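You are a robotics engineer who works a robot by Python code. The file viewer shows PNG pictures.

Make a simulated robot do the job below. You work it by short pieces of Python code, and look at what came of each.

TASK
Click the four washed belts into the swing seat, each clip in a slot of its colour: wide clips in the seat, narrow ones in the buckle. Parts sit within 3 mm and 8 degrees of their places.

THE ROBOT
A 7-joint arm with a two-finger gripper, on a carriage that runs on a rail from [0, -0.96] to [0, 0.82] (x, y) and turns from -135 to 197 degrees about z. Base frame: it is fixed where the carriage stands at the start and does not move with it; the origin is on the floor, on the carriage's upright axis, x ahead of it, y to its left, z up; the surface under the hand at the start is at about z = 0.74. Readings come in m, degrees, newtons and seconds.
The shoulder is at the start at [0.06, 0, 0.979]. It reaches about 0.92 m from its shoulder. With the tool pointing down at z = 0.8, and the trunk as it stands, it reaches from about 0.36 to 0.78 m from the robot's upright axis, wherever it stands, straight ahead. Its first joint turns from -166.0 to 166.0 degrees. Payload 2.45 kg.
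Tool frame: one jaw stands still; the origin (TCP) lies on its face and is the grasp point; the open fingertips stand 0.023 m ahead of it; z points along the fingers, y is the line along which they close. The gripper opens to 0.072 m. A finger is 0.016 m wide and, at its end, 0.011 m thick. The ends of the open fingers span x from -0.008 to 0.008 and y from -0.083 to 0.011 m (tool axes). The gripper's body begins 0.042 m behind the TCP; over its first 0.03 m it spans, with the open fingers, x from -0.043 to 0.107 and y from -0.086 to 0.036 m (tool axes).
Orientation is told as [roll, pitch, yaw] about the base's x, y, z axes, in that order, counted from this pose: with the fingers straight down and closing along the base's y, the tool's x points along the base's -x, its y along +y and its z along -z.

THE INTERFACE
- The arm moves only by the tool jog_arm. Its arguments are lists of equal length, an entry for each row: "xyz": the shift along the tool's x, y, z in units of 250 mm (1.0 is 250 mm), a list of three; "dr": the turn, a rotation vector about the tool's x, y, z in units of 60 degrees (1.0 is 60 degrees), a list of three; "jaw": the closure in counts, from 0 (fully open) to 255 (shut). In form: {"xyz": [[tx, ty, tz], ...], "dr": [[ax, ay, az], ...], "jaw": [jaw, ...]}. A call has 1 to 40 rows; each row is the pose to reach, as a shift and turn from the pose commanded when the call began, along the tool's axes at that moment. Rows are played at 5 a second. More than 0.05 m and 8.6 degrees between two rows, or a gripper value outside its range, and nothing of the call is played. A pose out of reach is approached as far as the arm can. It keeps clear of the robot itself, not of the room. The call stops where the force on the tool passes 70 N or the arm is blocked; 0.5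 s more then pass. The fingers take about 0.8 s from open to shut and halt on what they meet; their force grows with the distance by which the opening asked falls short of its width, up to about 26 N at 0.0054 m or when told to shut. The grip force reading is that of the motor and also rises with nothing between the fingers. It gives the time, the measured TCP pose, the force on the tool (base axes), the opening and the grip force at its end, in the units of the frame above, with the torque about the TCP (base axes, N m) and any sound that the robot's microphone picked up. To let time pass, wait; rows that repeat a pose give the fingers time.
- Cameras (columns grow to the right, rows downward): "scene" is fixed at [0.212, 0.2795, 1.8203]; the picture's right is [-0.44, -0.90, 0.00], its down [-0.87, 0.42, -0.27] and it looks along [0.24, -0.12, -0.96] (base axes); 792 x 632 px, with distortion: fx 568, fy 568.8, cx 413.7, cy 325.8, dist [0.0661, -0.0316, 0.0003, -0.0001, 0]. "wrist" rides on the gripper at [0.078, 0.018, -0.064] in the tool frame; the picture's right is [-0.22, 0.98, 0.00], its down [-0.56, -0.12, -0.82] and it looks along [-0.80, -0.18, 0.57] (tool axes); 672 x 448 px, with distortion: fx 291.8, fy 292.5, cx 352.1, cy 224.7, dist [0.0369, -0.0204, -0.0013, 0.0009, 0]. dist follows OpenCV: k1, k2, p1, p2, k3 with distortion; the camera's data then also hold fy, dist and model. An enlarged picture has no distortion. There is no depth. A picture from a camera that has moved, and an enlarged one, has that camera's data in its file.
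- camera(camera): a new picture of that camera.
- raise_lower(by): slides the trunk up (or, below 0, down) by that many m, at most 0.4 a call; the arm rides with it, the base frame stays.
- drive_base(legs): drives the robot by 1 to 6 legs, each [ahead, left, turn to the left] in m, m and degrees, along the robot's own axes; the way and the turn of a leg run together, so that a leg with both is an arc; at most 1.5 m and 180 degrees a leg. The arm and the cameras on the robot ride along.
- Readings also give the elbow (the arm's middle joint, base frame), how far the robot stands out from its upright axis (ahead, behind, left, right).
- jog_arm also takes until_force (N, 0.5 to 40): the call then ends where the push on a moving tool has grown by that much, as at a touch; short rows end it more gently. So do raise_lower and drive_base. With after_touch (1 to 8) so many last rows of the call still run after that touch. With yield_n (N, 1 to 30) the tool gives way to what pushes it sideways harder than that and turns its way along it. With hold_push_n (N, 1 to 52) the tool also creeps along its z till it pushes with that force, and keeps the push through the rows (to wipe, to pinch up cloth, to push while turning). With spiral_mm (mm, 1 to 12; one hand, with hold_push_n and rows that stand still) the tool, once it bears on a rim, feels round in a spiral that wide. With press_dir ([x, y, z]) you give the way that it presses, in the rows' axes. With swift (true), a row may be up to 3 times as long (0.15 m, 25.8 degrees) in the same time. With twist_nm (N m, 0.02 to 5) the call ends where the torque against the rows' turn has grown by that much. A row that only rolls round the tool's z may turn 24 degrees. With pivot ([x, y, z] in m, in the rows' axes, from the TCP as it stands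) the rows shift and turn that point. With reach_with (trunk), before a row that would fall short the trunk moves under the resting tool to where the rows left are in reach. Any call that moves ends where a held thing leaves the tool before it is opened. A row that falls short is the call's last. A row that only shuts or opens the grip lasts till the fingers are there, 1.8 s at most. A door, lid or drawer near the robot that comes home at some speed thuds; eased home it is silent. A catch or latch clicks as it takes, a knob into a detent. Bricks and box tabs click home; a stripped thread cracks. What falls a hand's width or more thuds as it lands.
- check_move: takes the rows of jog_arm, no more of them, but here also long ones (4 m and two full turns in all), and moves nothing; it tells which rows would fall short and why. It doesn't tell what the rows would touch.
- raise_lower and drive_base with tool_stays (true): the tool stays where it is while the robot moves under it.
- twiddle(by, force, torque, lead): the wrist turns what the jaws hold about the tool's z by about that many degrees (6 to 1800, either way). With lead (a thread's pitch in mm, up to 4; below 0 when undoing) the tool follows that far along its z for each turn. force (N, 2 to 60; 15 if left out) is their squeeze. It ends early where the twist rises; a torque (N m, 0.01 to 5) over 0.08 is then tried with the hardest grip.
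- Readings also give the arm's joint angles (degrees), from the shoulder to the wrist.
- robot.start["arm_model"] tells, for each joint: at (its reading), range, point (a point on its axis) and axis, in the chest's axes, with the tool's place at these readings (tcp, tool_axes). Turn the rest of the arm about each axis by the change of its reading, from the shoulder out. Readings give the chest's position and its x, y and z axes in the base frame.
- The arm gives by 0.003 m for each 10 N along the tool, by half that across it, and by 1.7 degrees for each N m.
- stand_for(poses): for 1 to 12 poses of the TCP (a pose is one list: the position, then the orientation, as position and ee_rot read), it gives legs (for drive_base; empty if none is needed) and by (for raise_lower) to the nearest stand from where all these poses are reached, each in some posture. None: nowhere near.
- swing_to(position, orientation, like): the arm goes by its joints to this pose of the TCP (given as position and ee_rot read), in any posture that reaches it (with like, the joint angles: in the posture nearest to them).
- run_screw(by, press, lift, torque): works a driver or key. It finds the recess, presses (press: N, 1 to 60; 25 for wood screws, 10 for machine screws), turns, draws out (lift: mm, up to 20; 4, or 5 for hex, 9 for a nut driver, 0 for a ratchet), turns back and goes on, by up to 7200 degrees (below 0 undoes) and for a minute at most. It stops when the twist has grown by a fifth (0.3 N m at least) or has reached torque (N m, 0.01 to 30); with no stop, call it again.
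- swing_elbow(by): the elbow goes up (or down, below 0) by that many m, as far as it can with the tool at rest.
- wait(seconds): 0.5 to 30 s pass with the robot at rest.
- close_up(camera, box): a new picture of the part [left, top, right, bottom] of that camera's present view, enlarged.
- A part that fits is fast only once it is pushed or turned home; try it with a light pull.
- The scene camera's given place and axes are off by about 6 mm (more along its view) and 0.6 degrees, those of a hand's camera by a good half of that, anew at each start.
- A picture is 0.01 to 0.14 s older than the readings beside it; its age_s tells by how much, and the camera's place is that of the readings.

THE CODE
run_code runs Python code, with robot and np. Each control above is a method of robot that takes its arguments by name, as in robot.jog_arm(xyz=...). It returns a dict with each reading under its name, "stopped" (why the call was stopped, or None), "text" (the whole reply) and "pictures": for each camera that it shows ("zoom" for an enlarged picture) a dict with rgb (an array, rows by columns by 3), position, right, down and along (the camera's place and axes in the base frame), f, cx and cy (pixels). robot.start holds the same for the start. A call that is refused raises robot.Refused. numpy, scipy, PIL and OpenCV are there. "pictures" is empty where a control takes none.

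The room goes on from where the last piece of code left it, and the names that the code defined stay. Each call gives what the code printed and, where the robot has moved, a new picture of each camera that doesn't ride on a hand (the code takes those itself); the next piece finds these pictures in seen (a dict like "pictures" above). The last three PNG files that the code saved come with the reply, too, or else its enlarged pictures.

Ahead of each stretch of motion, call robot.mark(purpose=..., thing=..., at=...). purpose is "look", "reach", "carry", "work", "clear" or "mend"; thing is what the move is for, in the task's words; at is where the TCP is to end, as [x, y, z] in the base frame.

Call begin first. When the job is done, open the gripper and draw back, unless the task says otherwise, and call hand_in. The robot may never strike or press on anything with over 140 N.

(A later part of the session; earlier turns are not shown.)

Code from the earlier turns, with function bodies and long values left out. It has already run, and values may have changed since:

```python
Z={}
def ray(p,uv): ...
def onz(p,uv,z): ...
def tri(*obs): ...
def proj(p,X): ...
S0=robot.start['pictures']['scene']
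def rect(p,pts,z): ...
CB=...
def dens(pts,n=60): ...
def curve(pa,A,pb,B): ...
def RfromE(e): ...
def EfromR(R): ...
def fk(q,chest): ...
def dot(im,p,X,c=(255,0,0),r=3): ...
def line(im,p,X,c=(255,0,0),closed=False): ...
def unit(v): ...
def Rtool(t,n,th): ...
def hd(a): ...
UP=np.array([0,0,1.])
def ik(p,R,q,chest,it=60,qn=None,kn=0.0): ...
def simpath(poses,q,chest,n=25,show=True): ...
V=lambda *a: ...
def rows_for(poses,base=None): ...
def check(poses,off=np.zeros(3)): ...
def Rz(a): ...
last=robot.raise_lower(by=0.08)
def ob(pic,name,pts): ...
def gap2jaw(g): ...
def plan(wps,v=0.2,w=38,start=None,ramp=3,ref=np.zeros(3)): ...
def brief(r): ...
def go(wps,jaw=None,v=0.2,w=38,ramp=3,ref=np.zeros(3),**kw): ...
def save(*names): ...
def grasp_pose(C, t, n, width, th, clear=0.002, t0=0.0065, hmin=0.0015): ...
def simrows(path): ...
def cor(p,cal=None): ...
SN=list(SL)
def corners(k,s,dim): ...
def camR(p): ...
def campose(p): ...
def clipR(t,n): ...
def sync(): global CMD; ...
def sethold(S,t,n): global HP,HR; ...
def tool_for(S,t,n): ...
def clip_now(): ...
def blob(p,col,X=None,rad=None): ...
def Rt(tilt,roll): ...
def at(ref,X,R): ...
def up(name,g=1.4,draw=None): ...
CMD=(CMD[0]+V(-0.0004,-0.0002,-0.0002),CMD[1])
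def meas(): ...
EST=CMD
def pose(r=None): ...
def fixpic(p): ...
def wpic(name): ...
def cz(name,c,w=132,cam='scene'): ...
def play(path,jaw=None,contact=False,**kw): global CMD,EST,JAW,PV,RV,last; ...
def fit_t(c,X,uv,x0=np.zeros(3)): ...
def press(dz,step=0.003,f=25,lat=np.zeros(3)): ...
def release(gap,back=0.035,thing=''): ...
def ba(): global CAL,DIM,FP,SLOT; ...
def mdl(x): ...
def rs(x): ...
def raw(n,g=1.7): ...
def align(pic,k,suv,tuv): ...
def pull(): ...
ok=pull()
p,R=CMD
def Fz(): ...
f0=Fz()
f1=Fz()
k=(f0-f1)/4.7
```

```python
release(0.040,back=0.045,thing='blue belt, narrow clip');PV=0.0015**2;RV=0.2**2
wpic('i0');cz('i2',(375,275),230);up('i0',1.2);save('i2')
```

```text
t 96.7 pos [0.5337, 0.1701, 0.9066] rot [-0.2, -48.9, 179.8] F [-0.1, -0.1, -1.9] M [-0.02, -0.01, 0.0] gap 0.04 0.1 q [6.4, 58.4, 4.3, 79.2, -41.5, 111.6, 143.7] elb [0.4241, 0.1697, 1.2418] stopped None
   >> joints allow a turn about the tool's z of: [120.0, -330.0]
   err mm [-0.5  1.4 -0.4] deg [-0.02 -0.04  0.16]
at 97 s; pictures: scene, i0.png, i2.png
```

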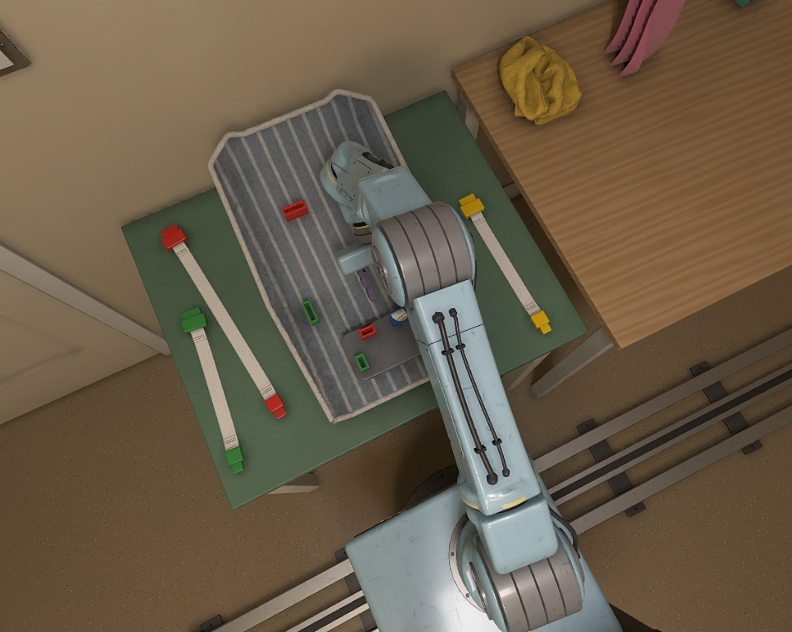

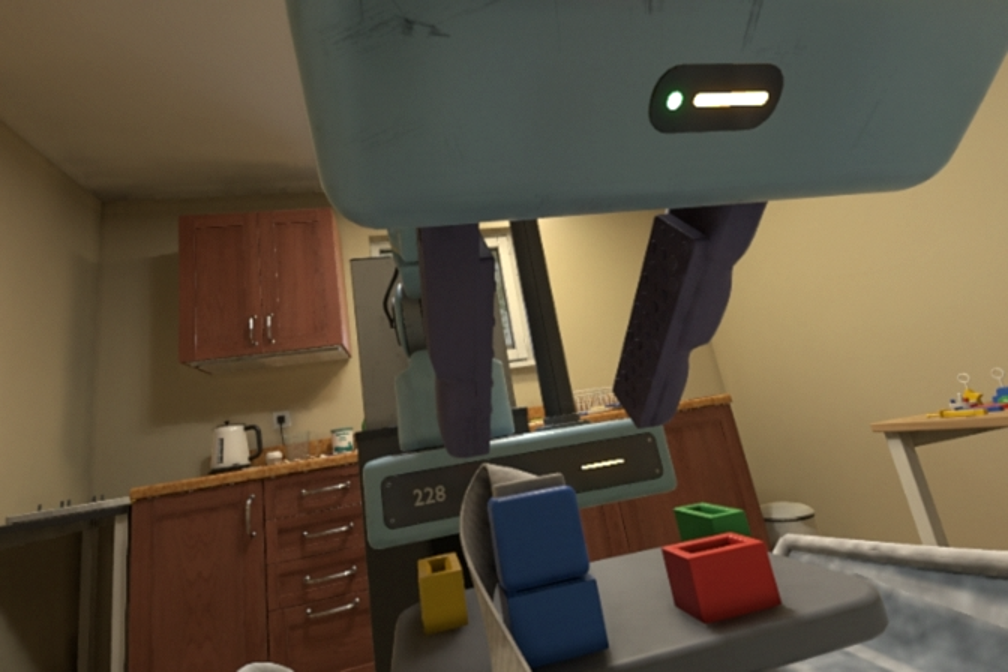

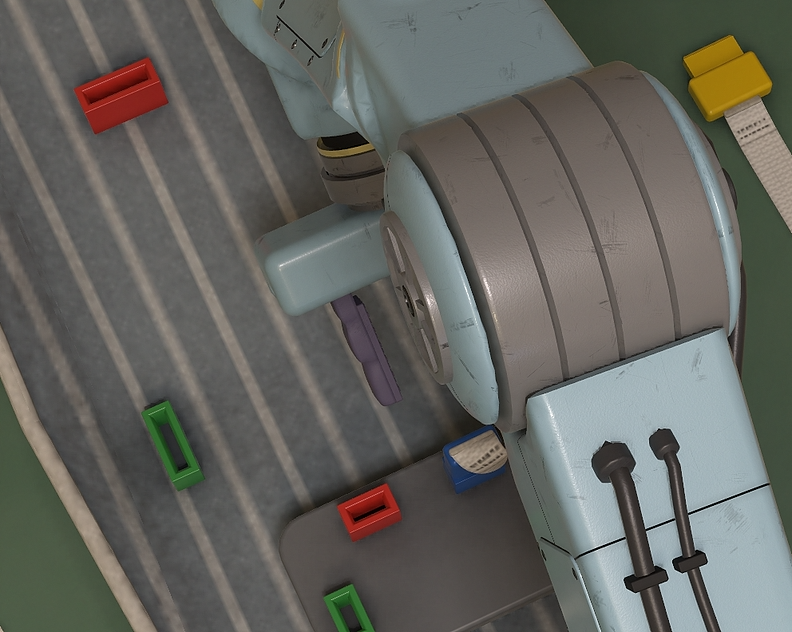

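```python
Z['S0']=S0
print('front corner',tri((cor('S0'),(333,418)),(cor('i0'),(146,87))))
for uv in [(100,83),(50,80),(5,76)]:
    o,d=ray(cor('i0'),uv)
    best=min((tri((cor('S0'),a),(cor('i0'),uv)) for a in dens([(333,418),(300,365),(268,311)],40)),key=lambda r:r[1][0]);print(best)
def box(lo,hi,s=0.005):
    g=[np.linspace(a,b,max(2,int((b-a)/s)+1)) for a,b in zip(lo,hi)];G=np.stack(np.meshgrid(*g,indexing='ij'),-1)
    m=np.ones(G.shape[:3],bool);m[1:-1,1:-1,1:-1]=False;return G[m]
SEATED={'Bw','Bn'}
def env():
    E={}
    xs=np.arange(0.375,0.91,0.005);P=[]
    for x in xs:
        zc=np.interp(x,[0.375,0.555,0.6,0.75,0.91],[0.797,0.7787,0.7735,0.8245,0.885]);zr=np.interp(x,[0.375,0.51,0.59,0.625,0.86,0.91],[0.825,0.825,0.828,0.836,0.915,0.92])
        hw=np.interp(x,[0.375,0.6,0.86],[0.158,0.175,0.165])
        for y in np.arange(-hw,hw+0.001,0.005): P.append((x,0.215+y,np.interp(abs(y),[0,hw-0.05,hw-0.01,hw],[zc,zc,zr,zr])))
    E['seat']=np.array(P);E['buckle']=box((0.41,0.135,0.81),(0.5,0.298,0.828))
    for k in SN:
        C=corners(k,SLOT[k],DIM);E[k]=box(C.min(0)-V(0,0,0.02),C.max(0)+V(0,0,0.032 if k in SEATED else 0))
    return E
def sdbox(P,lo,hi):
    q=np.abs(P-(V(*lo)+V(*hi))/2)-(V(*hi)-V(*lo))/2;return np.linalg.norm(np.maximum(q,0),axis=1)+np.minimum(q.max(1),0)
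def sdcap(P,a,b,r):
    a=np.array(a);b=np.array(b);t=np.clip((P-a)@(b-a)/max(1e-9,(b-a)@(b-a)),0,1);return np.linalg.norm(P-a-t[:,None]*(b-a),axis=1)-r
def clear(path,gap=0.05,fingers=True,lim=0.02):
    E=env();out={};q=np.array(last['joint angles']);ch=np.array(last['chest position'])
    for i,(p,R) in enumerate(path):
        q,e=ik(p,R,q,ch,30);J=fk(q,ch)[2]
        E['table']=box((p[0]-0.25,p[1]-0.25,0.74),(p[0]+0.25,p[1]+0.25,0.7401),0.01)
        for k,W in E.items():
            P=(W-p)@R
            D={'body':sdbox(P,(-0.022,-0.074,-0.09),(0.022,0.026,-0.042)),'block':sdbox(P,(-0.05,-0.02,-0.105),(-0.02,0.03,-0.065)),'flange':sdcap(P,(0,0,-0.1),(0,0,-0.16),0.04),
               'wrist':sdcap(P,(0,0,-0.182),(0,0,-0.183),0.055),'cam':sdcap(P,(0.088,0.02,-0.072),(0.088,0.02,-0.073),0.022),'fore':sdcap(W,J[3],J[5],0.055)}
            if fingers: D['fing']=np.minimum(sdbox(P,(-0.008,0,-0.042),(0.008,0.013,0.023)),sdbox(P,(-0.008,-gap-0.013,-0.042),(0.008,-gap,0.023)))
            for n,d in D.items():
                m=float(d.min())
                if m<lim and m<out.get((n,k),(1,))[0]: out[n,k]=(round(m,4),i)
    print('clearances',out,'q_end',q.round(0));return out
pg,Rg=grasp_pose(V(0.6545,-0.065,0.74),hd(1),UP,0.044,54,0.004,t0=0.0065,hmin=0.002)
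path=plan([(V(0.575,0.08,0.93),Rt(-5,0)),(V(0.61,-0.06,0.88),Rt(38,0)),(pg+V(-0.02,0,0.035),Rg)],start=CMD)
print(len(path));simrows(path);clear(path,0.058);print(check(path)['text'])
```

```text
front corner (array([0.376 , 0.367 , 0.8039]), [0.0001, 0.0001])
(array([0.4158, 0.3721, 0.8072]), [0.0, 0.0])
(array([0.4498, 0.3762, 0.8108]), [0.0003, 0.0003])
(array([0.4734, 0.3794, 0.8119]), [0.0, 0.0])
17
0 [0.535 0.167 0.909] [  7.  58.   4.  80. -41. 110. 144.] 0.0001 [0.42 0.17 1.24]
4 [0.559 0.122 0.928] [ 13.  48.   6.  89. -30.  78. 155.] 0.0 [0.38 0.15 1.3 ]
8 [0.586 0.042 0.925] [ 26.  42.  10. 100. -18.  37. 159.] 0.0 [0.33 0.09 1.33]
12 [ 0.609 -0.058  0.881] [ 51.  53.  28. 103. -10.  -4. 153.] 0.0 [ 0.29 -0.04  1.28]
16 [ 0.623 -0.091  0.797] [ 63.  73.  39.  98. -19. -23. 151.] 0.0 [ 0.26 -0.13  1.15]
clearances {} q_end [ 63.  73.  39.  98. -19. -23. 151.]
every row is in reach
at 97 s; pictures: scene
```

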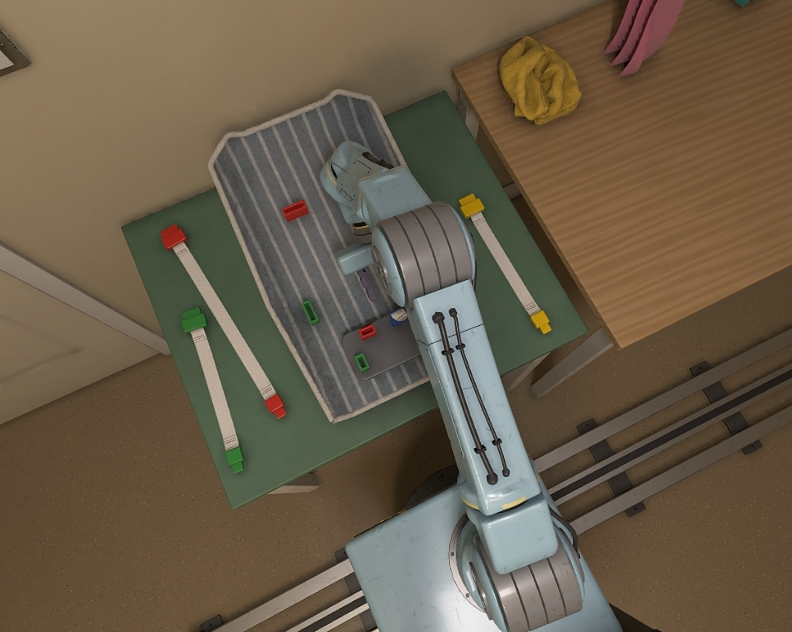

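```python
q0=np.array(last['joint angles']);ch=np.array(last['chest position'])
rest=[('pick',pg,Rg),('lift',V(0.66,-0.15,0.93),Rtool(hd(-5),UP,40)),('mid',V(0.61,-0.03,0.96),Rtool(hd(60),UP,0)),('insYw',V(0.6,0.12,0.83),Rtool(-UP,hd(90),54)),('up',V(0.58,0.05,0.92),Rtool(hd(160),UP,10)),
('pickYn',V(0.51,-0.08,0.765),Rtool(hd(245),UP,38)),('m',V(0.47,0.0,0.9),Rtool(hd(255),UP,0)),('insYn',V(0.422,0.135,0.868),Rtool(-UP,hd(270),38))]
for pre in ([('a',V(0.575,0.08,0.93),Rt(-5,0)),('b',V(0.61,-0.06,0.88),Rt(38,0))],[('a',V(0.575,0.08,0.93),Rtool(hd(90),UP,15)@Rz(90)),('b',V(0.61,-0.06,0.88),Rtool(hd(20),UP,45)@Rz(15))]):
    simpath(pre+rest,q0,ch);print(check([(a,b) for _,a,b in pre+rest])['text'])
```

```text
a [ 19.  43.   8.  96. -23.  54. 159.] err 0.0 elbow [0.35 0.12 1.33] wrist [0.591 0.08  1.111]
b [ 51.  53.  28. 103. -13.  -5. 156.] err 0.0 elbow [ 0.29 -0.05  1.27] wrist [ 0.498 -0.06   1.023]
pick [ 59.  78.  37.  92. -23. -23. 154.] err 0.0001 elbow [ 0.29 -0.12  1.12] wrist [ 0.496 -0.094  0.869]
lift [ 55.  57.  33.  84. -21.  13. 154.] err 0.0001 elbow [ 0.28 -0.07  1.25] wrist [ 0.544 -0.14   1.069]
mid [ 43.  51.  34.  81. -50.  67. 100.] err 0.0 elbow [ 0.32 -0.    1.29] wrist [ 0.61  -0.03   1.142]
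insYw [  7.  58.  13.  97. -84.  61. 129.] err 0.0 elbow [0.42 0.18 1.25] wrist [0.6   0.227 0.977]
up [ 44.  56.  44.  89. -59.  74.  12.] err 0.0 elbow [ 0.33 -0.01  1.26] wrist [0.61  0.039 1.099]
pickYn [ 36.  67.  22.  95. -99.  70. -43.] err 0.0 elbow [ 0.38 -0.    1.18] wrist [0.557 0.021 0.908]
m [ 64.  51.  52. 115. -74.  53. -64.] err 0.0 elbow [ 0.23 -0.07  1.29] wrist [ 0.47  -0.     1.082]
insYn [ 80.  83.  71. 121. -53.  53. -95.] err 0.0 elbow [ 0.17 -0.18  1.09] wrist [ 0.422 -0.008  0.98 ]
every row is in reach
a [ 30.  44.  16.  96. -10.  53. 145.] err 0.0 elbow [0.33 0.07 1.32] wrist [0.575 0.033 1.105]
b [ 66.  64.  47.  99.   0.   8. 122.] err 0.0 elbow [ 0.24 -0.12  1.21] wrist [ 0.489 -0.104  1.008]
pick [ 66.  83.  48.  92.  -2. -19. 122.] err 0.0001 elbow [ 0.25 -0.15  1.08] wrist [ 0.496 -0.094  0.869]
lift [ 51.  55.  25.  84.  10.  12. 128.] err 0.0 elbow [ 0.3  -0.05  1.26] wrist [ 0.544 -0.14   1.069]
mid [ 33.  47.  16.  81. -31.  62.  90.] err 0.0 elbow [0.34 0.04 1.31] wrist [ 0.61  -0.03   1.142]
insYw [ -7.  57.  -8.  97. -62.  46. 123.] err 0.0 elbow [0.42 0.25 1.25] wrist [0.6   0.227 0.977]
up [ 38.  52.  34.  89. -49.  69.   7.] err 0.0 elbow [0.34 0.02 1.28] wrist [0.61  0.039 1.099]
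pickYn [ 31.  66.  15.  95. -92.  63. -42.] err 0.0 elbow [0.4  0.02 1.19] wrist [0.557 0.021 0.908]
m [ 60.  48.  45. 115. -66.  48. -67.] err 0.0 elbow [ 0.24 -0.05  1.31] wrist [ 0.47  -0.     1.082]
insYn [ 78.  80.  67. 121. -46.  50. -99.] err 0.0 elbow [ 0.18 -0.17  1.12] wrist [ 0.422 -0.008  0.98 ]
every row is in reach
at 97 s; pictures: scene
```

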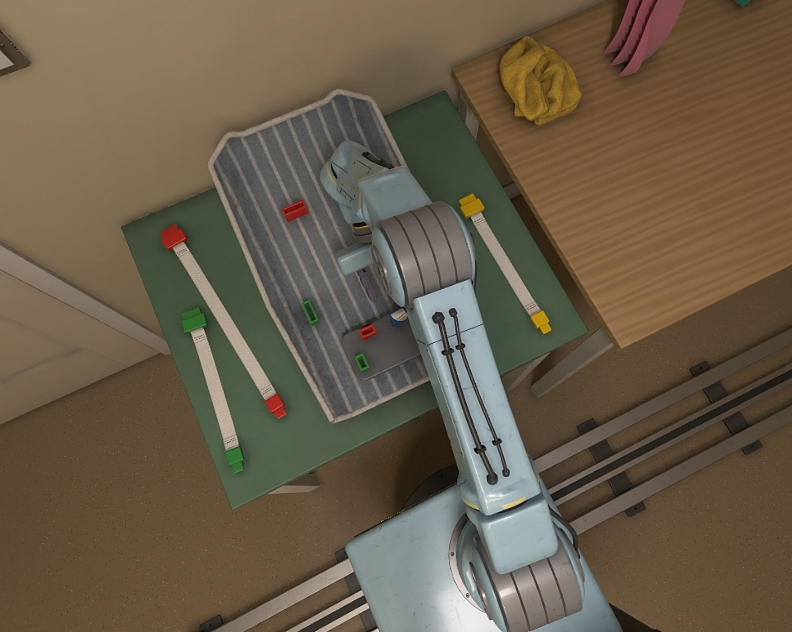

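```python
robot.mark(purpose='reach',thing='yellow belt, wide clip',at=list(map(float,pg)))
play(path,gap2jaw(0.058))
cz('y3',V(0.663,-0.065,0.75),190,'wrist');cz('i2',(375,260),230);save('y3','i2')
```

```text
t 101.0 pos [0.6216, -0.0915, 0.7948] rot [-0.3, 53.9, -179.5] F [-0.6, 0.4, -0.6] M [-0.03, -0.04, 0.02] gap 0.0581 0.0 q [64.6, 74.7, 42.3, 98.5, -12.8, -22.0, 141.3] elb [0.2549, -0.1402, 1.1392] stopped None
   >> joints allow a turn about the tool's z of: [140.0, -360.0]
   err mm [-1.2  0.1 -1.3] deg [ 0.17  0.1  -0.28]
at 101 s; pictures: scene, y3.png, i2.png
```

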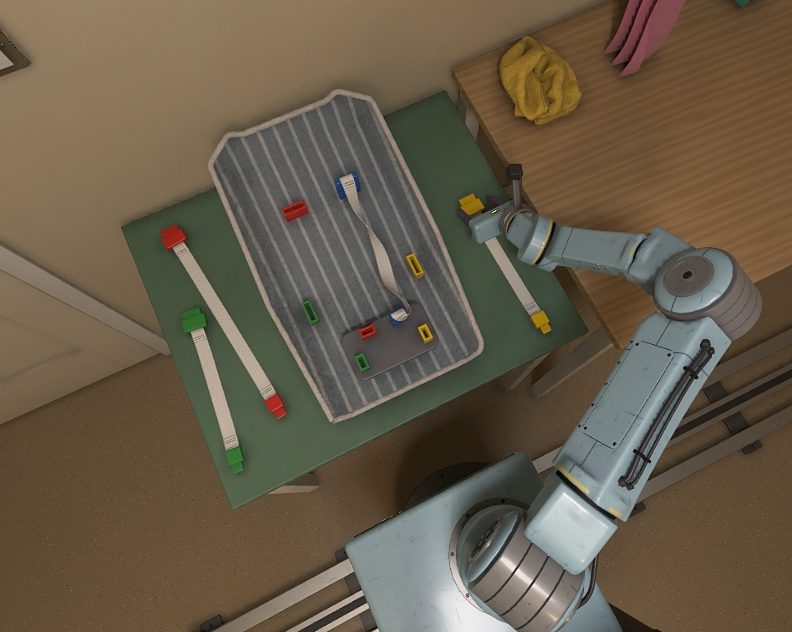

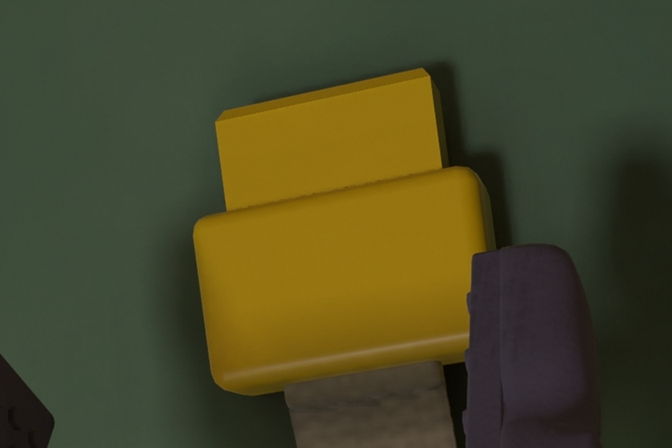

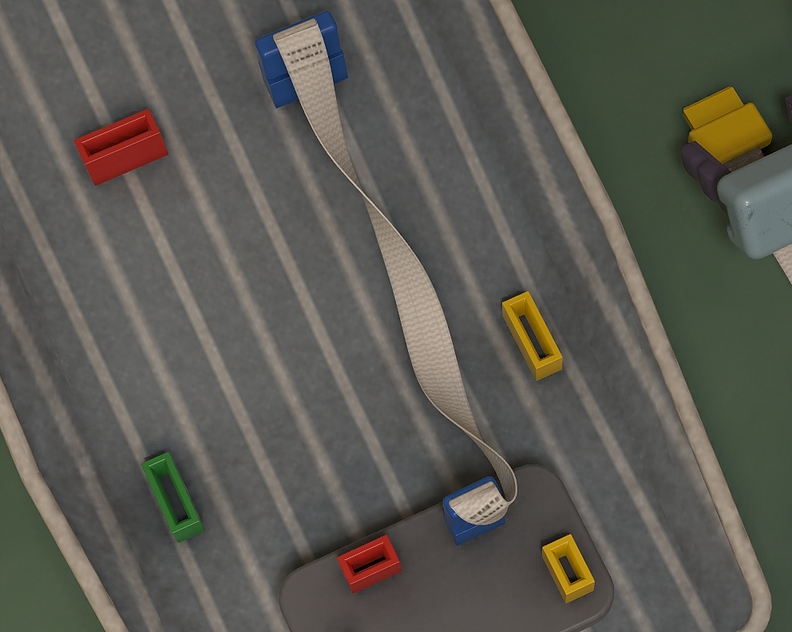

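```python
def flat_clip(pic,a,b,wd,z=0.750):
    c=cor(pic);A,B=onz(c,a,z),onz(c,b,z);w=np.linalg.norm(A-B)
    zz=c['position'][2]-(c['position'][2]-z)*wd/w
    t=unit(np.cross(A-B,UP));C=(A+B)/2-t*0.0275;C[2]=z-0.003
    print('width',w,'z by size',zz,'centre',C,'heading',np.degrees(np.arctan2(t[1],t[0])));return C,t
Cc,tc=flat_clip('y3',(215,122),(430,76),0.034)
pg,Rg=grasp_pose(Cc-UP*0.007,tc,UP,0.044,54,0.002,t0=0.0065,hmin=0.002)
if np.linalg.norm(Cc[:2]-V(0.6545,-0.065))<0.004:
    go([(pg+Rg[:,1]*0.002+V(-0.004,0,0.012),Rg),(pg,Rg)],v=0.06,ramp=1)
    play([CMD]*2,255);cz('g2',(290,160),220,'wrist');save('g2')
```

```text
width 0.033747372600142184 z by size 0.748887941662497 centre [ 0.6537 -0.0654  0.747 ] heading 1.3626355013613658
t 102.5 pos [0.645, -0.0902, 0.7617] rot [0.0, 54.2, -178.8] F [-0.4, 0.1, -0.6] M [0.0, -0.02, -0.03] gap 0.0581 0.0 q [62.4, 80.3, 42.7, 92.1, -14.6, -20.7, 139.6] elb [0.2669, -0.1351, 1.1] stopped None
   >> joints allow a turn about the tool's z of: [140.0, -360.0]
   err mm [2.1 0.1 0.7] deg [-0.01 -0.3  -0.15]
t 103.4 pos [0.6449, -0.0901, 0.7618] rot [0.0, 54.2, -178.8] F [0.1, 1.0, 0.4] M [0.0, -0.02, -0.04] gap 0.0437 26.0 q [62.4, 80.3, 42.7, 92.1, -14.6, -20.7, 139.6] elb [0.2669, -0.1351, 1.1] stopped None
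   >> mean force: [-0.16, -0.01, -0.1]
   >> joints allow a turn about the tool's z of: [140.0, -360.0]
   err mm [1.  0.1 0.4] deg [-0.   -0.15 -0.07]
at 103 s; pictures: scene, g2.png
```

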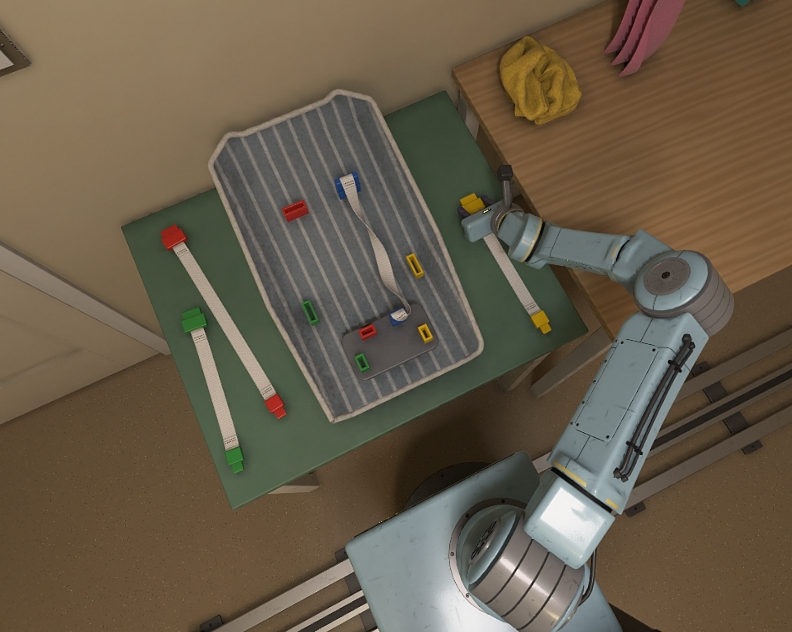

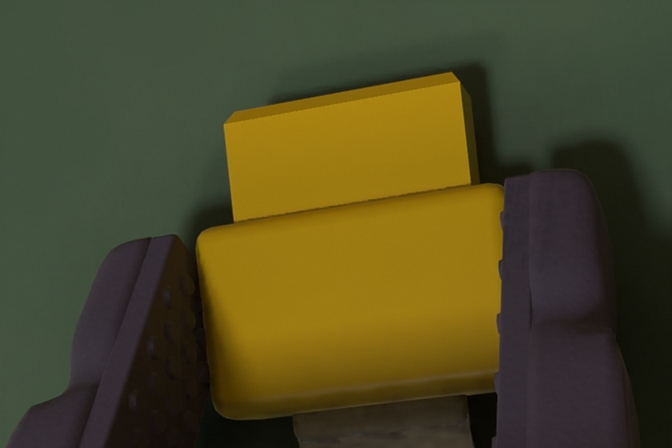

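```python
Cc,tc=flat_clip('g2',(223,124),(460,81),0.034)
sethold(Cc+tc*0.013,unit(np.cross(UP,EST[1][:,1])),UP);HP[1]=-0.022;HG=HP-HR[:,0]*0.030
print('narrow',rect(cor('d'),CB['Yn'][1],0.753))
sy=SLOT['Yw'];ya=np.degrees(sy[3])
wps=[at(HG,V(0.648,-0.09,0.84),Rtool(hd(-3),UP,45)),at(HG,V(0.655,-0.125,0.91),Rtool(hd(0),UP,30)),at(HG,V(0.63,-0.105,0.945),Rtool(hd(20),UP,12)),at(HG,V(0.595,-0.02,0.935),Rtool(hd(55),UP,-10)),
     at(HG,V(0.582,0.07,0.885),Rtool(hd(84),UP,-30)),tool_for(sy[:3]+V(0,0,0.022),-UP,hd(90+ya))]
path=plan(wps,v=0.14,start=CMD,ref=HG);print(len(path),check(path)['text']);simrows(path);clear(path,0.044)
print([(p+R@(HP+HR[:,0]*0.016)).round(3)[1:].tolist() for p,R in path[-10:]])
```

```text
width 0.03379771958527461 z by size 0.7493108022967403 centre [ 0.654  -0.0682  0.747 ] heading 0.792630642667173
held [ 0.0014 -0.0211  0.0284] theta 54.22599098686887
narrow (array([ 0.3819, -0.0705,  0.753 ]), [30.5, 24.7, 30.0, 24.7], [-87.4, -178.7, 92.7, 2.3])
25 every row is in reach
0 [ 0.644 -0.09   0.767] [ 62.  79.  42.  93. -13. -21. 140.] 0.0001 [ 0.27 -0.13  1.11]
4 [ 0.656 -0.113  0.855] [ 55.  63.  33.  91.  -3.  -6. 141.] 0.0 [ 0.3  -0.09  1.21]
8 [ 0.664 -0.142  0.939] [ 44.  57.  21.  70. -15.  43. 131.] 0.0 [ 0.33 -0.03  1.25]
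12 [ 0.643 -0.098  0.949] [ 38.  56.  18.  67. -31.  67. 111.] 0.0 [0.35 0.   1.26]
16 [ 0.622 -0.016  0.935] [ 27.  51.  15.  79. -44.  67. 103.] 0.0 [0.37 0.06 1.28]
20 [0.608 0.07  0.891] [ 11.  51.   7.  93. -61.  57. 113.] 0.0 [0.39 0.15 1.29]
24 [0.601 0.121 0.839] [ -1.  56.   1.  97. -71.  53. 126.] 0.0 [0.42 0.22 1.26]
clearances {('fing', 'table'): (0.0076, 0)} q_end [ -1.  56.   1.  97. -71.  53. 126.]
[[-0.019, 0.898], [-0.001, 0.893], [0.015, 0.886], [0.031, 0.876], [0.046, 0.864], [0.064, 0.849], [0.082, 0.832], [0.095, 0.814], [0.103, 0.803], [0.105, 0.799]]
at 103 s; pictures: scene
```

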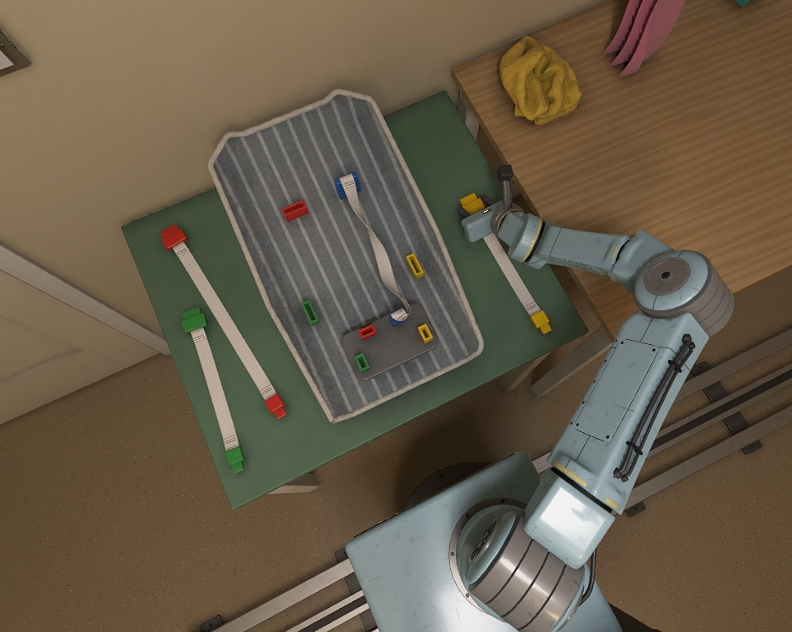

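```python
wps[0]=at(HG,V(0.652,-0.10,0.84),Rtool(hd(-3),UP,45));wps[1]=at(HG,V(0.668,-0.14,0.91),Rtool(hd(0),UP,30));wps[2]=at(HG,V(0.64,-0.115,0.948),Rtool(hd(20),UP,12))
path=plan(wps,v=0.14,start=CMD,ref=HG)
robot.mark(purpose='carry',thing='yellow belt, wide clip',at=list(map(float,path[-1][0])))
play(path)
wpic('i0');cz('i2',(450,270),230);up('i0',1.2,draw='Yw');save('i2');cz('b3',(290,105),190,'wrist');raw('b3',1.4)
```

```text
t 109.1 pos [0.6003, 0.1187, 0.8398] rot [-0.4, -35.6, -90.2] F [-0.7, -0.1, -0.6] M [-0.04, -0.02, 0.0] gap 0.0437 26.0 q [0.8, 55.8, 3.6, 96.5, -73.1, 54.8, 125.5] elb [0.4198, 0.2049, 1.255] stopped None
   >> joints allow a turn about the tool's z of: [160.0, -300.0]
   err mm [-0.8 -1.4 -0.3] deg [0.18 0.3  0.06]
at 109 s; pictures: scene, i0.png, i2.png, b3r.png
```

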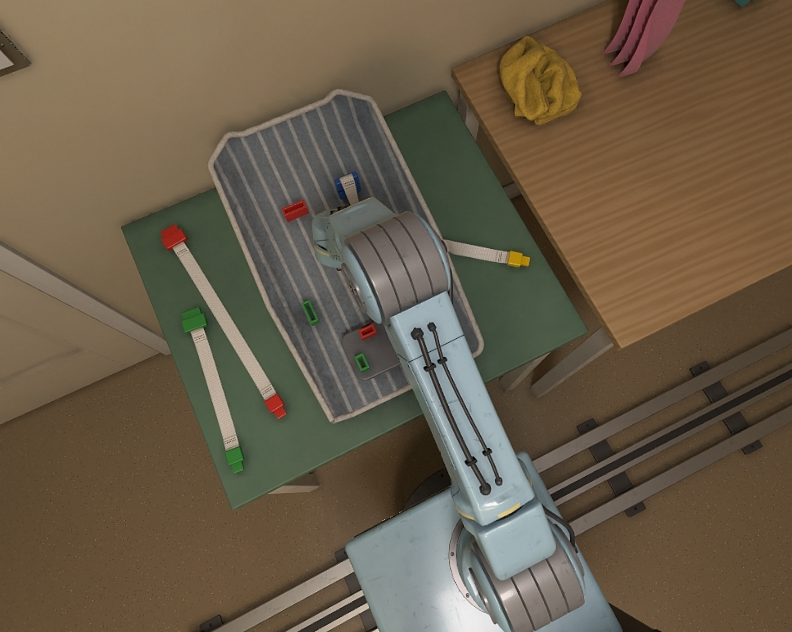

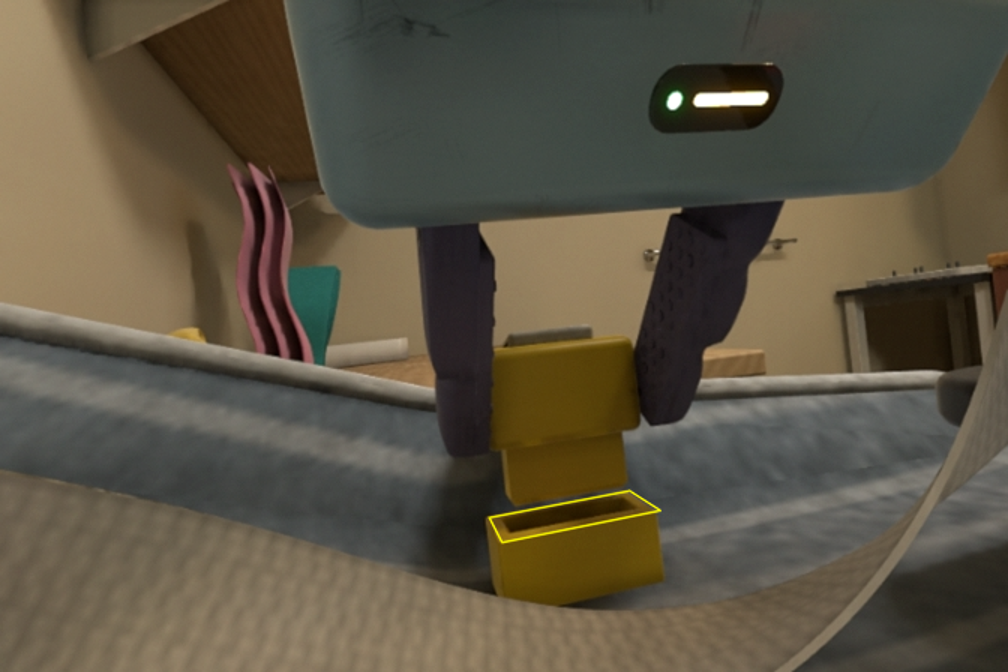

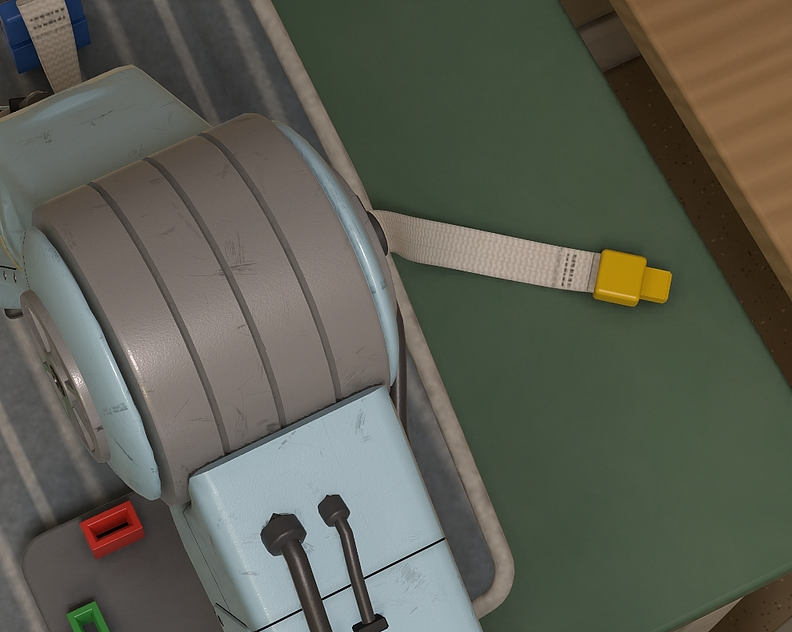

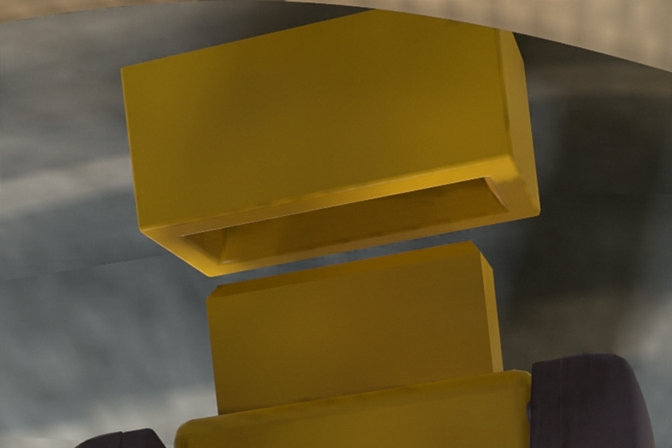

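```python
def insert(rel,thing,over=0.0035):
    if np.linalg.norm(rel[:2])>0.003: print('too far off');return False
    robot.mark(purpose='work',thing=thing,at=list(map(float,CMD[0]+rel)))
    r=press(-rel[2]+over,step=0.004,lat=V(rel[0]*0.7,rel[1]*0.7,0))
    if 'snap' not in r['text'] or r['stopped']: return False
    d=float(np.clip((EST[0][2]-CMD[0][2]+over)/2,0.002,0.005));k=max(Fz(),3)/d
    r=press(-(d+float(np.clip(5/k,0.0018,0.003))),f=35)
    if 'pop' not in r['text'] and Fz()>-3.5: r=press(-0.001,f=35)
    return 'pop' not in r['text'] and Fz()<-3
rel=align('b3','Yw',[(511,154),(540,214),(210,277),(139,230)],[(206,296),(480,251),(493,270)])
ok=insert(rel,'yellow belt, wide clip into the seat');print(ok)
cz('i5',(290,135),220,'wrist');up('i5',1.4);cz('i2',(505,258),100);save('i2')
```

```text
slot shift [ 1.0936 -0.4872  0.07  ] 0.8 tongue shift [ 0.6179 -1.2091 -0.497 ] 2.6 
to go (picture) [  0.9283   1.3881 -21.3378] to go (model) [  0.4526   0.6663 -21.9048]
t 111.0 pos [0.6017, 0.1209, 0.8184] rot [-0.7, -35.9, -89.9] F [2.3, -0.7, 9.2] M [-0.14, 0.26, 0.07] gap 0.0437 25.8 q [0.2, 58.5, 2.9, 95.3, -73.5, 53.8, 127.2] elb [0.426, 0.2129, 1.2381] stopped None
   >> mean force: [2.38, -1.58, 9.0]
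   >> joints allow a turn about the tool's z of: [160.0, -300.0]
   >> heard: snap
   err mm [-0.4  0.2  4. ] deg [-0.16  0.42  0.08]
shoulder [0.5781 0.1058 0.7948]
t 112.0 pos [0.6016, 0.1208, 0.8184] rot [-0.6, -35.7, -90.0] F [4.6, -0.9, -5.8] M [-0.12, 0.08, 0.03] gap 0.0437 26.0 q [0.8, 58.3, 3.8, 95.6, -74.5, 54.2, 127.7] elb [0.4281, 0.208, 1.2397] stopped None
   >> mean force: [3.61, -0.66, -6.02]
   >> joints allow a turn about the tool's z of: [160.0, -300.0]
   err mm [-0.1 -0.1 -1.5] deg [0.04 0.36 0.13]
shoulder [0.5784 0.1056 0.7951]
True
at 112 s; pictures: scene, i5.png, i2.png
```

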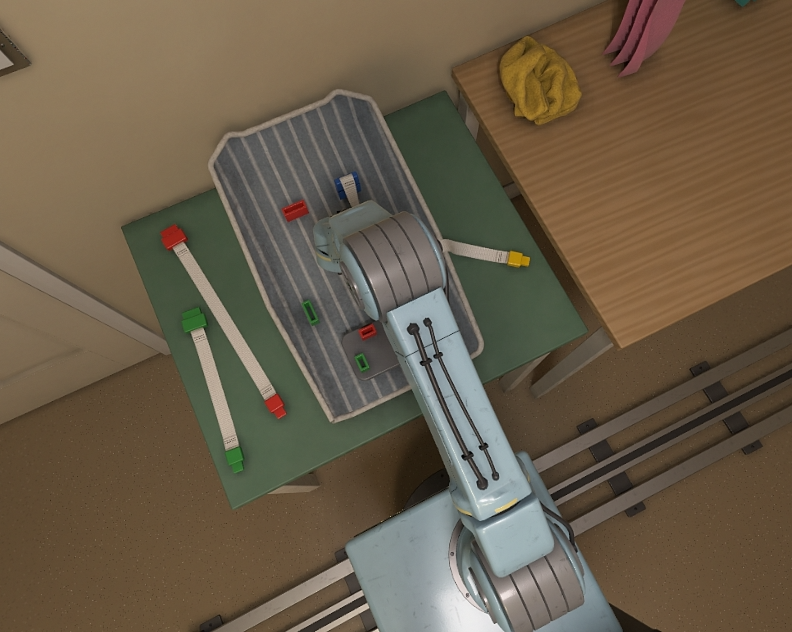

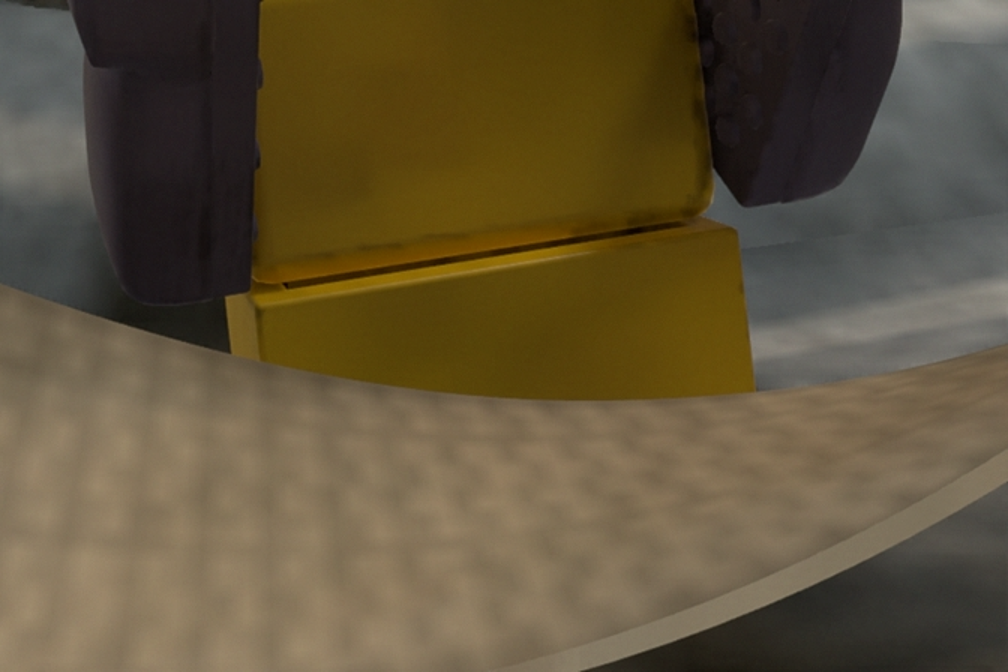

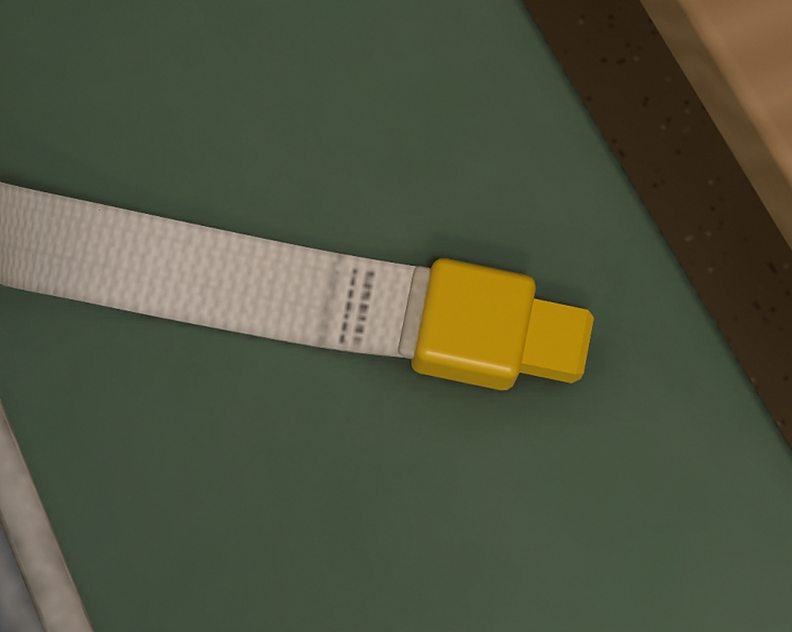

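```python
c=cor('i2');print(rect(c,[(434,257),(537,276),(517,378),(414,359)],0.753));Cc,tc=flat_clip('i2',(587,308),(576,374),0.018)
SEATED.add('Yw');hp0,hr0=HP.copy(),HR.copy()
for th in (33,36,40,44):
    pg,Rg=grasp_pose(Cc-UP*0.007,tc,UP,0.028,th,0.003,t0=0.0045,hmin=0.002)
    print(th);clear([(pg,Rg)],0.044,fingers=False,lim=0.04)
    HP=Rg.T@(Cc+tc*0.013-pg);HP[1]=-0.014;HR=Rg.T@clipR(tc,UP)
    clear([tool_for(SLOT['Yn'][:3],-UP,hd(270))],0.04,lim=0.04)
HP,HR=hp0,hr0
```

```text
(array([ 0.5146, -0.089 ,  0.753 ]), [26.6, 28.6, 26.4, 28.7], [-127.6, 140.6, 52.4, -39.0])
width 0.018445078356896797 z by size 0.7759117101925175 centre [ 0.5148 -0.0895  0.747 ] heading -128.0769060397445
33
clearances {('block', 'seat'): (0.0204, 0), ('flange', 'seat'): (0.0362, 0)} q_end [ 32.  66.  15.  92. -79.  63. -42.]
clearances {('cam', 'seat'): (0.0056, 0), ('fing', 'buckle'): (0.0178, 0), ('fing', 'Bn'): (0.0127, 0), ('fing', 'Yn'): (0.0021, 0)} q_end [ 29.  52.  -4. 120.  35.  76. 164.]
36
clearances {('block', 'seat'): (0.018, 0), ('flange', 'seat'): (0.0298, 0), ('wrist', 'seat'): (0.0351, 0), ('fore', 'seat'): (0.0349, 0)} q_end [ 30.  66.  13.  91. -80.  65. -42.]
clearances {('cam', 'seat'): (0.0089, 0), ('fing', 'buckle'): (0.018, 0), ('fing', 'Bn'): (0.0127, 0), ('fing', 'Yn'): (0.0026, 0)} q_end [ 29.  51.  -3. 121.  36.  71. 167.]
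40
clearances {('block', 'seat'): (0.0186, 0), ('flange', 'seat'): (0.0208, 0), ('wrist', 'seat'): (0.0239, 0), ('fore', 'seat'): (0.0237, 0)} q_end [ 28.  67.  12.  90. -81.  69. -42.]
clearances {('cam', 'seat'): (0.0144, 0), ('fing', 'buckle'): (0.0184, 0), ('fing', 'Bn'): (0.0128, 0), ('fing', 'Yn'): (0.0035, 0)} q_end [ 30.  49.  -1. 122.  36.  65. 171.]
44
clearances {('body', 'seat'): (0.0391, 0), ('block', 'seat'): (0.0212, 0), ('flange', 'seat'): (0.0114, 0), ('wrist', 'seat'): (0.012, 0), ('fore', 'seat'): (0.0118, 0), ('body', 'table'): (0.0389, 0), ('block', 'table'): (0.036, 0)} q_end [ 26.  69.  10.  88. -82.  73. -43.]
clearances {('cam', 'seat'): (0.0206, 0), ('fing', 'buckle'): (0.0188, 0), ('fing', 'Bn'): (0.0129, 0), ('fing', 'Yn'): (0.0034, 0)} q_end [ 27.  47.  -3. 123.  39.  62. 172.]
at 112 s; pictures: none, as the robot has not moved
```

```python
release(0.054,back=0.03,thing='yellow belt, wide clip');PV=0.0015**2;RV=0.2**2
pg,Rg=grasp_pose(Cc-UP*0.007,tc,UP,0.028,40,0.005,t0=0.0045,hmin=0.002)
path=plan([(V(0.585,0.09,0.895),Rtool(hd(125),UP,-12)),(V(0.55,-0.01,0.89),Rtool(hd(185),UP,18)),(pg+V(0,0,0.035)-tc*0.008,Rg)],start=CMD)
print(len(path),check(path)['text']);o=clear(path,0.044)
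if not o or min(v[0] for v in o.values())>0.004:
    robot.mark(purpose='reach',thing='yellow belt, narrow clip',at=list(map(float,pg)))
    play(path,gap2jaw(0.044))
    cz('y3',Cc+tc*0.008,170,'wrist');save('y3')
```

```text
t 113.9 pos [0.6041, 0.1398, 0.8533] rot [0.0, -35.9, -90.4] F [0.6, 0.5, -0.7] M [-0.03, 0.03, 0.02] gap 0.0536 0.0 q [-0.8, 54.5, 4.4, 96.1, -72.4, 57.5, 124.5] elb [0.4112, 0.2181, 1.2628] stopped None
   >> joints allow a turn about the tool's z of: [50.0, -290.0]
   err mm [-1.1  1.2  0.9] deg [-0.2  -0.1   0.08]
25 every row is in reach
clearances {('fing', 'Yw'): (0.0148, 0), ('block', 'seat'): (0.0167, 24)} q_end [ 34.  65.  23.  92. -90.  79. -44.]
t 119.3 pos [0.5117, -0.0656, 0.7989] rot [-0.1, 40.1, 52.2] F [-1.1, 0.6, 0.3] M [0.02, 0.02, 0.01] gap 0.0436 0.1 q [33.5, 65.0, 22.2, 91.4, -89.8, 79.2, -44.1] elb [0.3887, 0.0093, 1.1988] stopped None
   >> joints allow a turn about the tool's z of: [210.0, -120.0]
   err mm [ 0.5 -2.2 -0.5] deg [-0.13  0.05  0.32]
at 119 s; pictures: scene, y3.png
```

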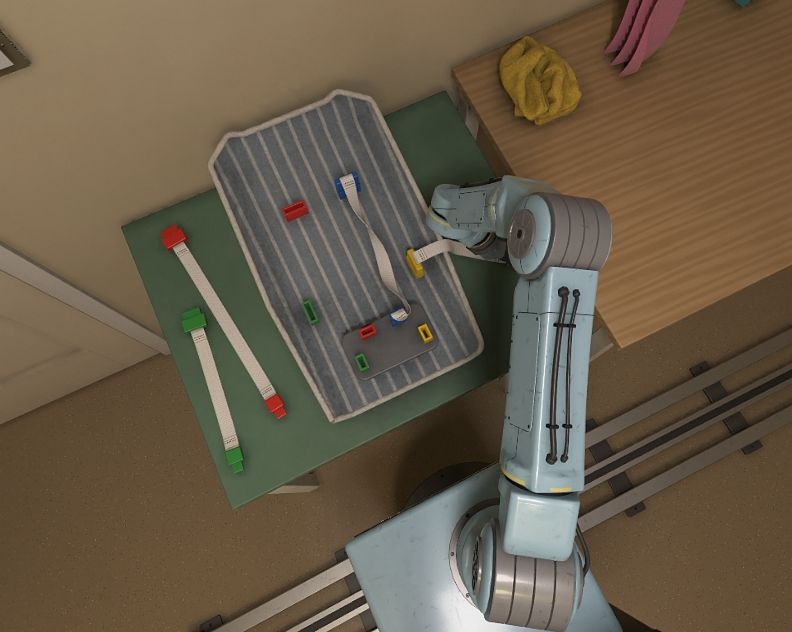

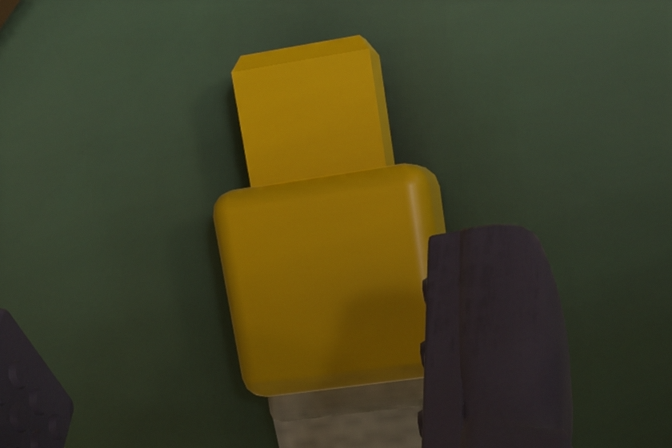

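```python
C0=Cc.copy();Cc,tc=flat_clip('y3',(231,72),(369,48),0.018)
def pick(Cc,tc,wd,th,t0,n=UP,**kw):
    pg,Rg=grasp_pose(Cc-unit(n)*0.007,tc,n,wd,th,0.002,t0=t0,hmin=0.002)
    r=go([(pg+Rg[:,1]*0.002-tc*0.003+UP*0.012,Rg),(pg,Rg)],v=0.06,ramp=1,**kw)
    if r['stopped'] or np.linalg.norm(r['ft_force'])>5: print('contact');return
    play([CMD]*2,255);cz('g2',(300,150),220,'wrist');save('g2')
if np.linalg.norm(Cc-C0)<0.005: pick(Cc,tc,0.028,40,0.0045)
```

```text
width 0.01792369837625359 z by size 0.7493592890990465 centre [ 0.5153 -0.0901  0.747 ] heading -129.13269034318597
t 120.4 pos [0.5101, -0.0711, 0.7649] rot [0.0, 40.1, 50.9] F [-0.3, -0.4, 0.5] M [-0.02, 0.0, 0.01] gap 0.0436 0.0 q [33.3, 69.1, 20.9, 88.7, -89.8, 77.7, -42.2] elb [0.3962, 0.0037, 1.1717] stopped None
   >> joints allow a turn about the tool's z of: [210.0, -130.0]
   err mm [0.8 0.8 0.1] deg [-0.15  0.07 -0.02]
t 121.3 pos [0.5097, -0.071, 0.765] rot [0.0, 40.1, 50.9] F [0.9, -0.1, -0.2] M [0.01, -0.05, -0.02] gap 0.0281 26.3 q [33.3, 69.1, 20.9, 88.8, -89.9, 77.6, -42.1] elb [0.3962, 0.0037, 1.1717] stopped None
   >> mean force: [0.13, -0.15, 0.33]
   >> joints allow a turn about the tool's z of: [210.0, -130.0]
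   err mm [-0.   0.5  0.1] deg [-0.07  0.02  0.02]
at 121 s; pictures: scene, g2.png
```

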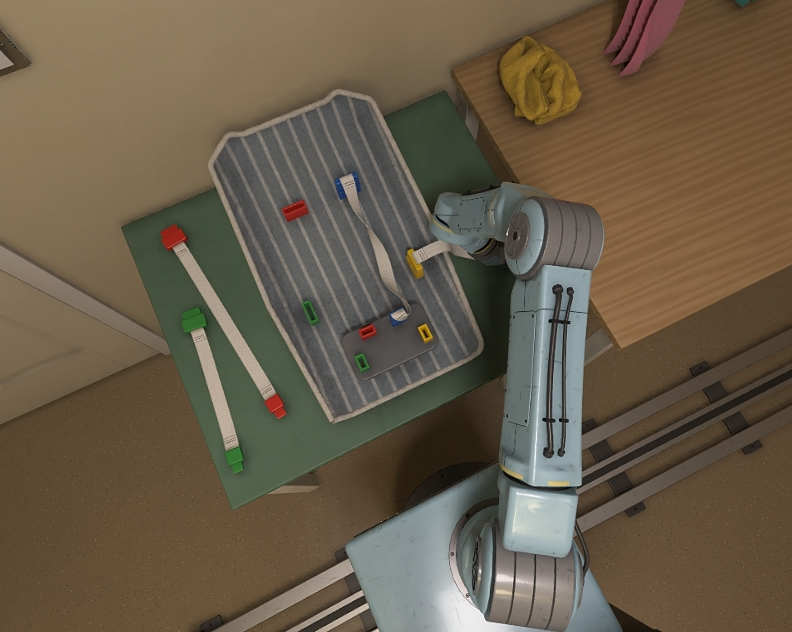

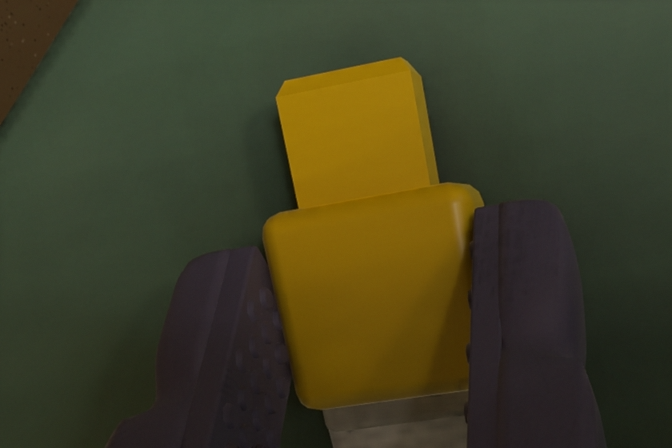

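```python
Cc,tc=flat_clip('g2',(276,97),(410,69),0.018)
sethold(Cc+tc*0.013,unit(np.cross(UP,EST[1][:,1])),UP);HP[1]=-0.014;HG=HP-HR[:,0]*0.030
sy=SLOT['Yn'];ya=np.degrees(sy[3])
wps=[at(HG,V(0.52,-0.068,0.83),Rtool(hd(231),UP,25)),at(HG,V(0.48,0.0,0.925),Rtool(hd(231),UP,-10)),at(HG,V(0.44,0.11,0.925),Rtool(hd(233),UP,-42)),tool_for(sy[:3]+V(0,0,0.024),-UP,hd(245)),tool_for(sy[:3]+V(0,0,0.022),-UP,hd(270+ya))]
path=plan(wps,v=0.15,start=CMD,ref=HG);print(len(path),check(path)['text']);simrows(path);o=clear(path,0.028)
```

```text
width 0.017677937152478885 z by size 0.7478865987601954 centre [ 0.513  -0.0881  0.747 ] heading -128.67707267021376
held [ 0.0067 -0.0131  0.029 ] theta 40.11387006948075
21 every row is in reach
0 [ 0.51  -0.072  0.77 ] [ 34.  69.  21.  89. -90.  77. -42.] 0.0 [0.39 0.   1.18]
4 [ 0.499 -0.064  0.861] [ 48.  55.  34. 100. -80.  67. -46.] 0.0 [ 0.31 -0.04  1.26]
8 [ 0.461 -0.011  0.932] [ 71.  49.  56. 116. -63.  49. -50.] 0.0 [ 0.19 -0.08  1.31]
12 [0.423 0.079 0.923] [ 85.  57.  66. 134. -59.  20. -41.] 0.0 [ 0.13 -0.13  1.27]
16 [0.417 0.142 0.89 ] [ 85.  81.  72. 132. -61.  34. -64.] 0.0001 [ 0.13 -0.19  1.11]
20 [0.422 0.137 0.89 ] [ 81.  84.  76. 123. -59.  56. -88.] 0.0001 [ 0.16 -0.18  1.09]
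clearances {('block', 'seat'): (0.0165, 0), ('fing', 'table'): (0.0069, 0), ('fing', 'Bn'): (0.0186, 20)} q_end [ 81.  84.  76. 123. -59.  56. -88.]
at 121 s; pictures: scene
```

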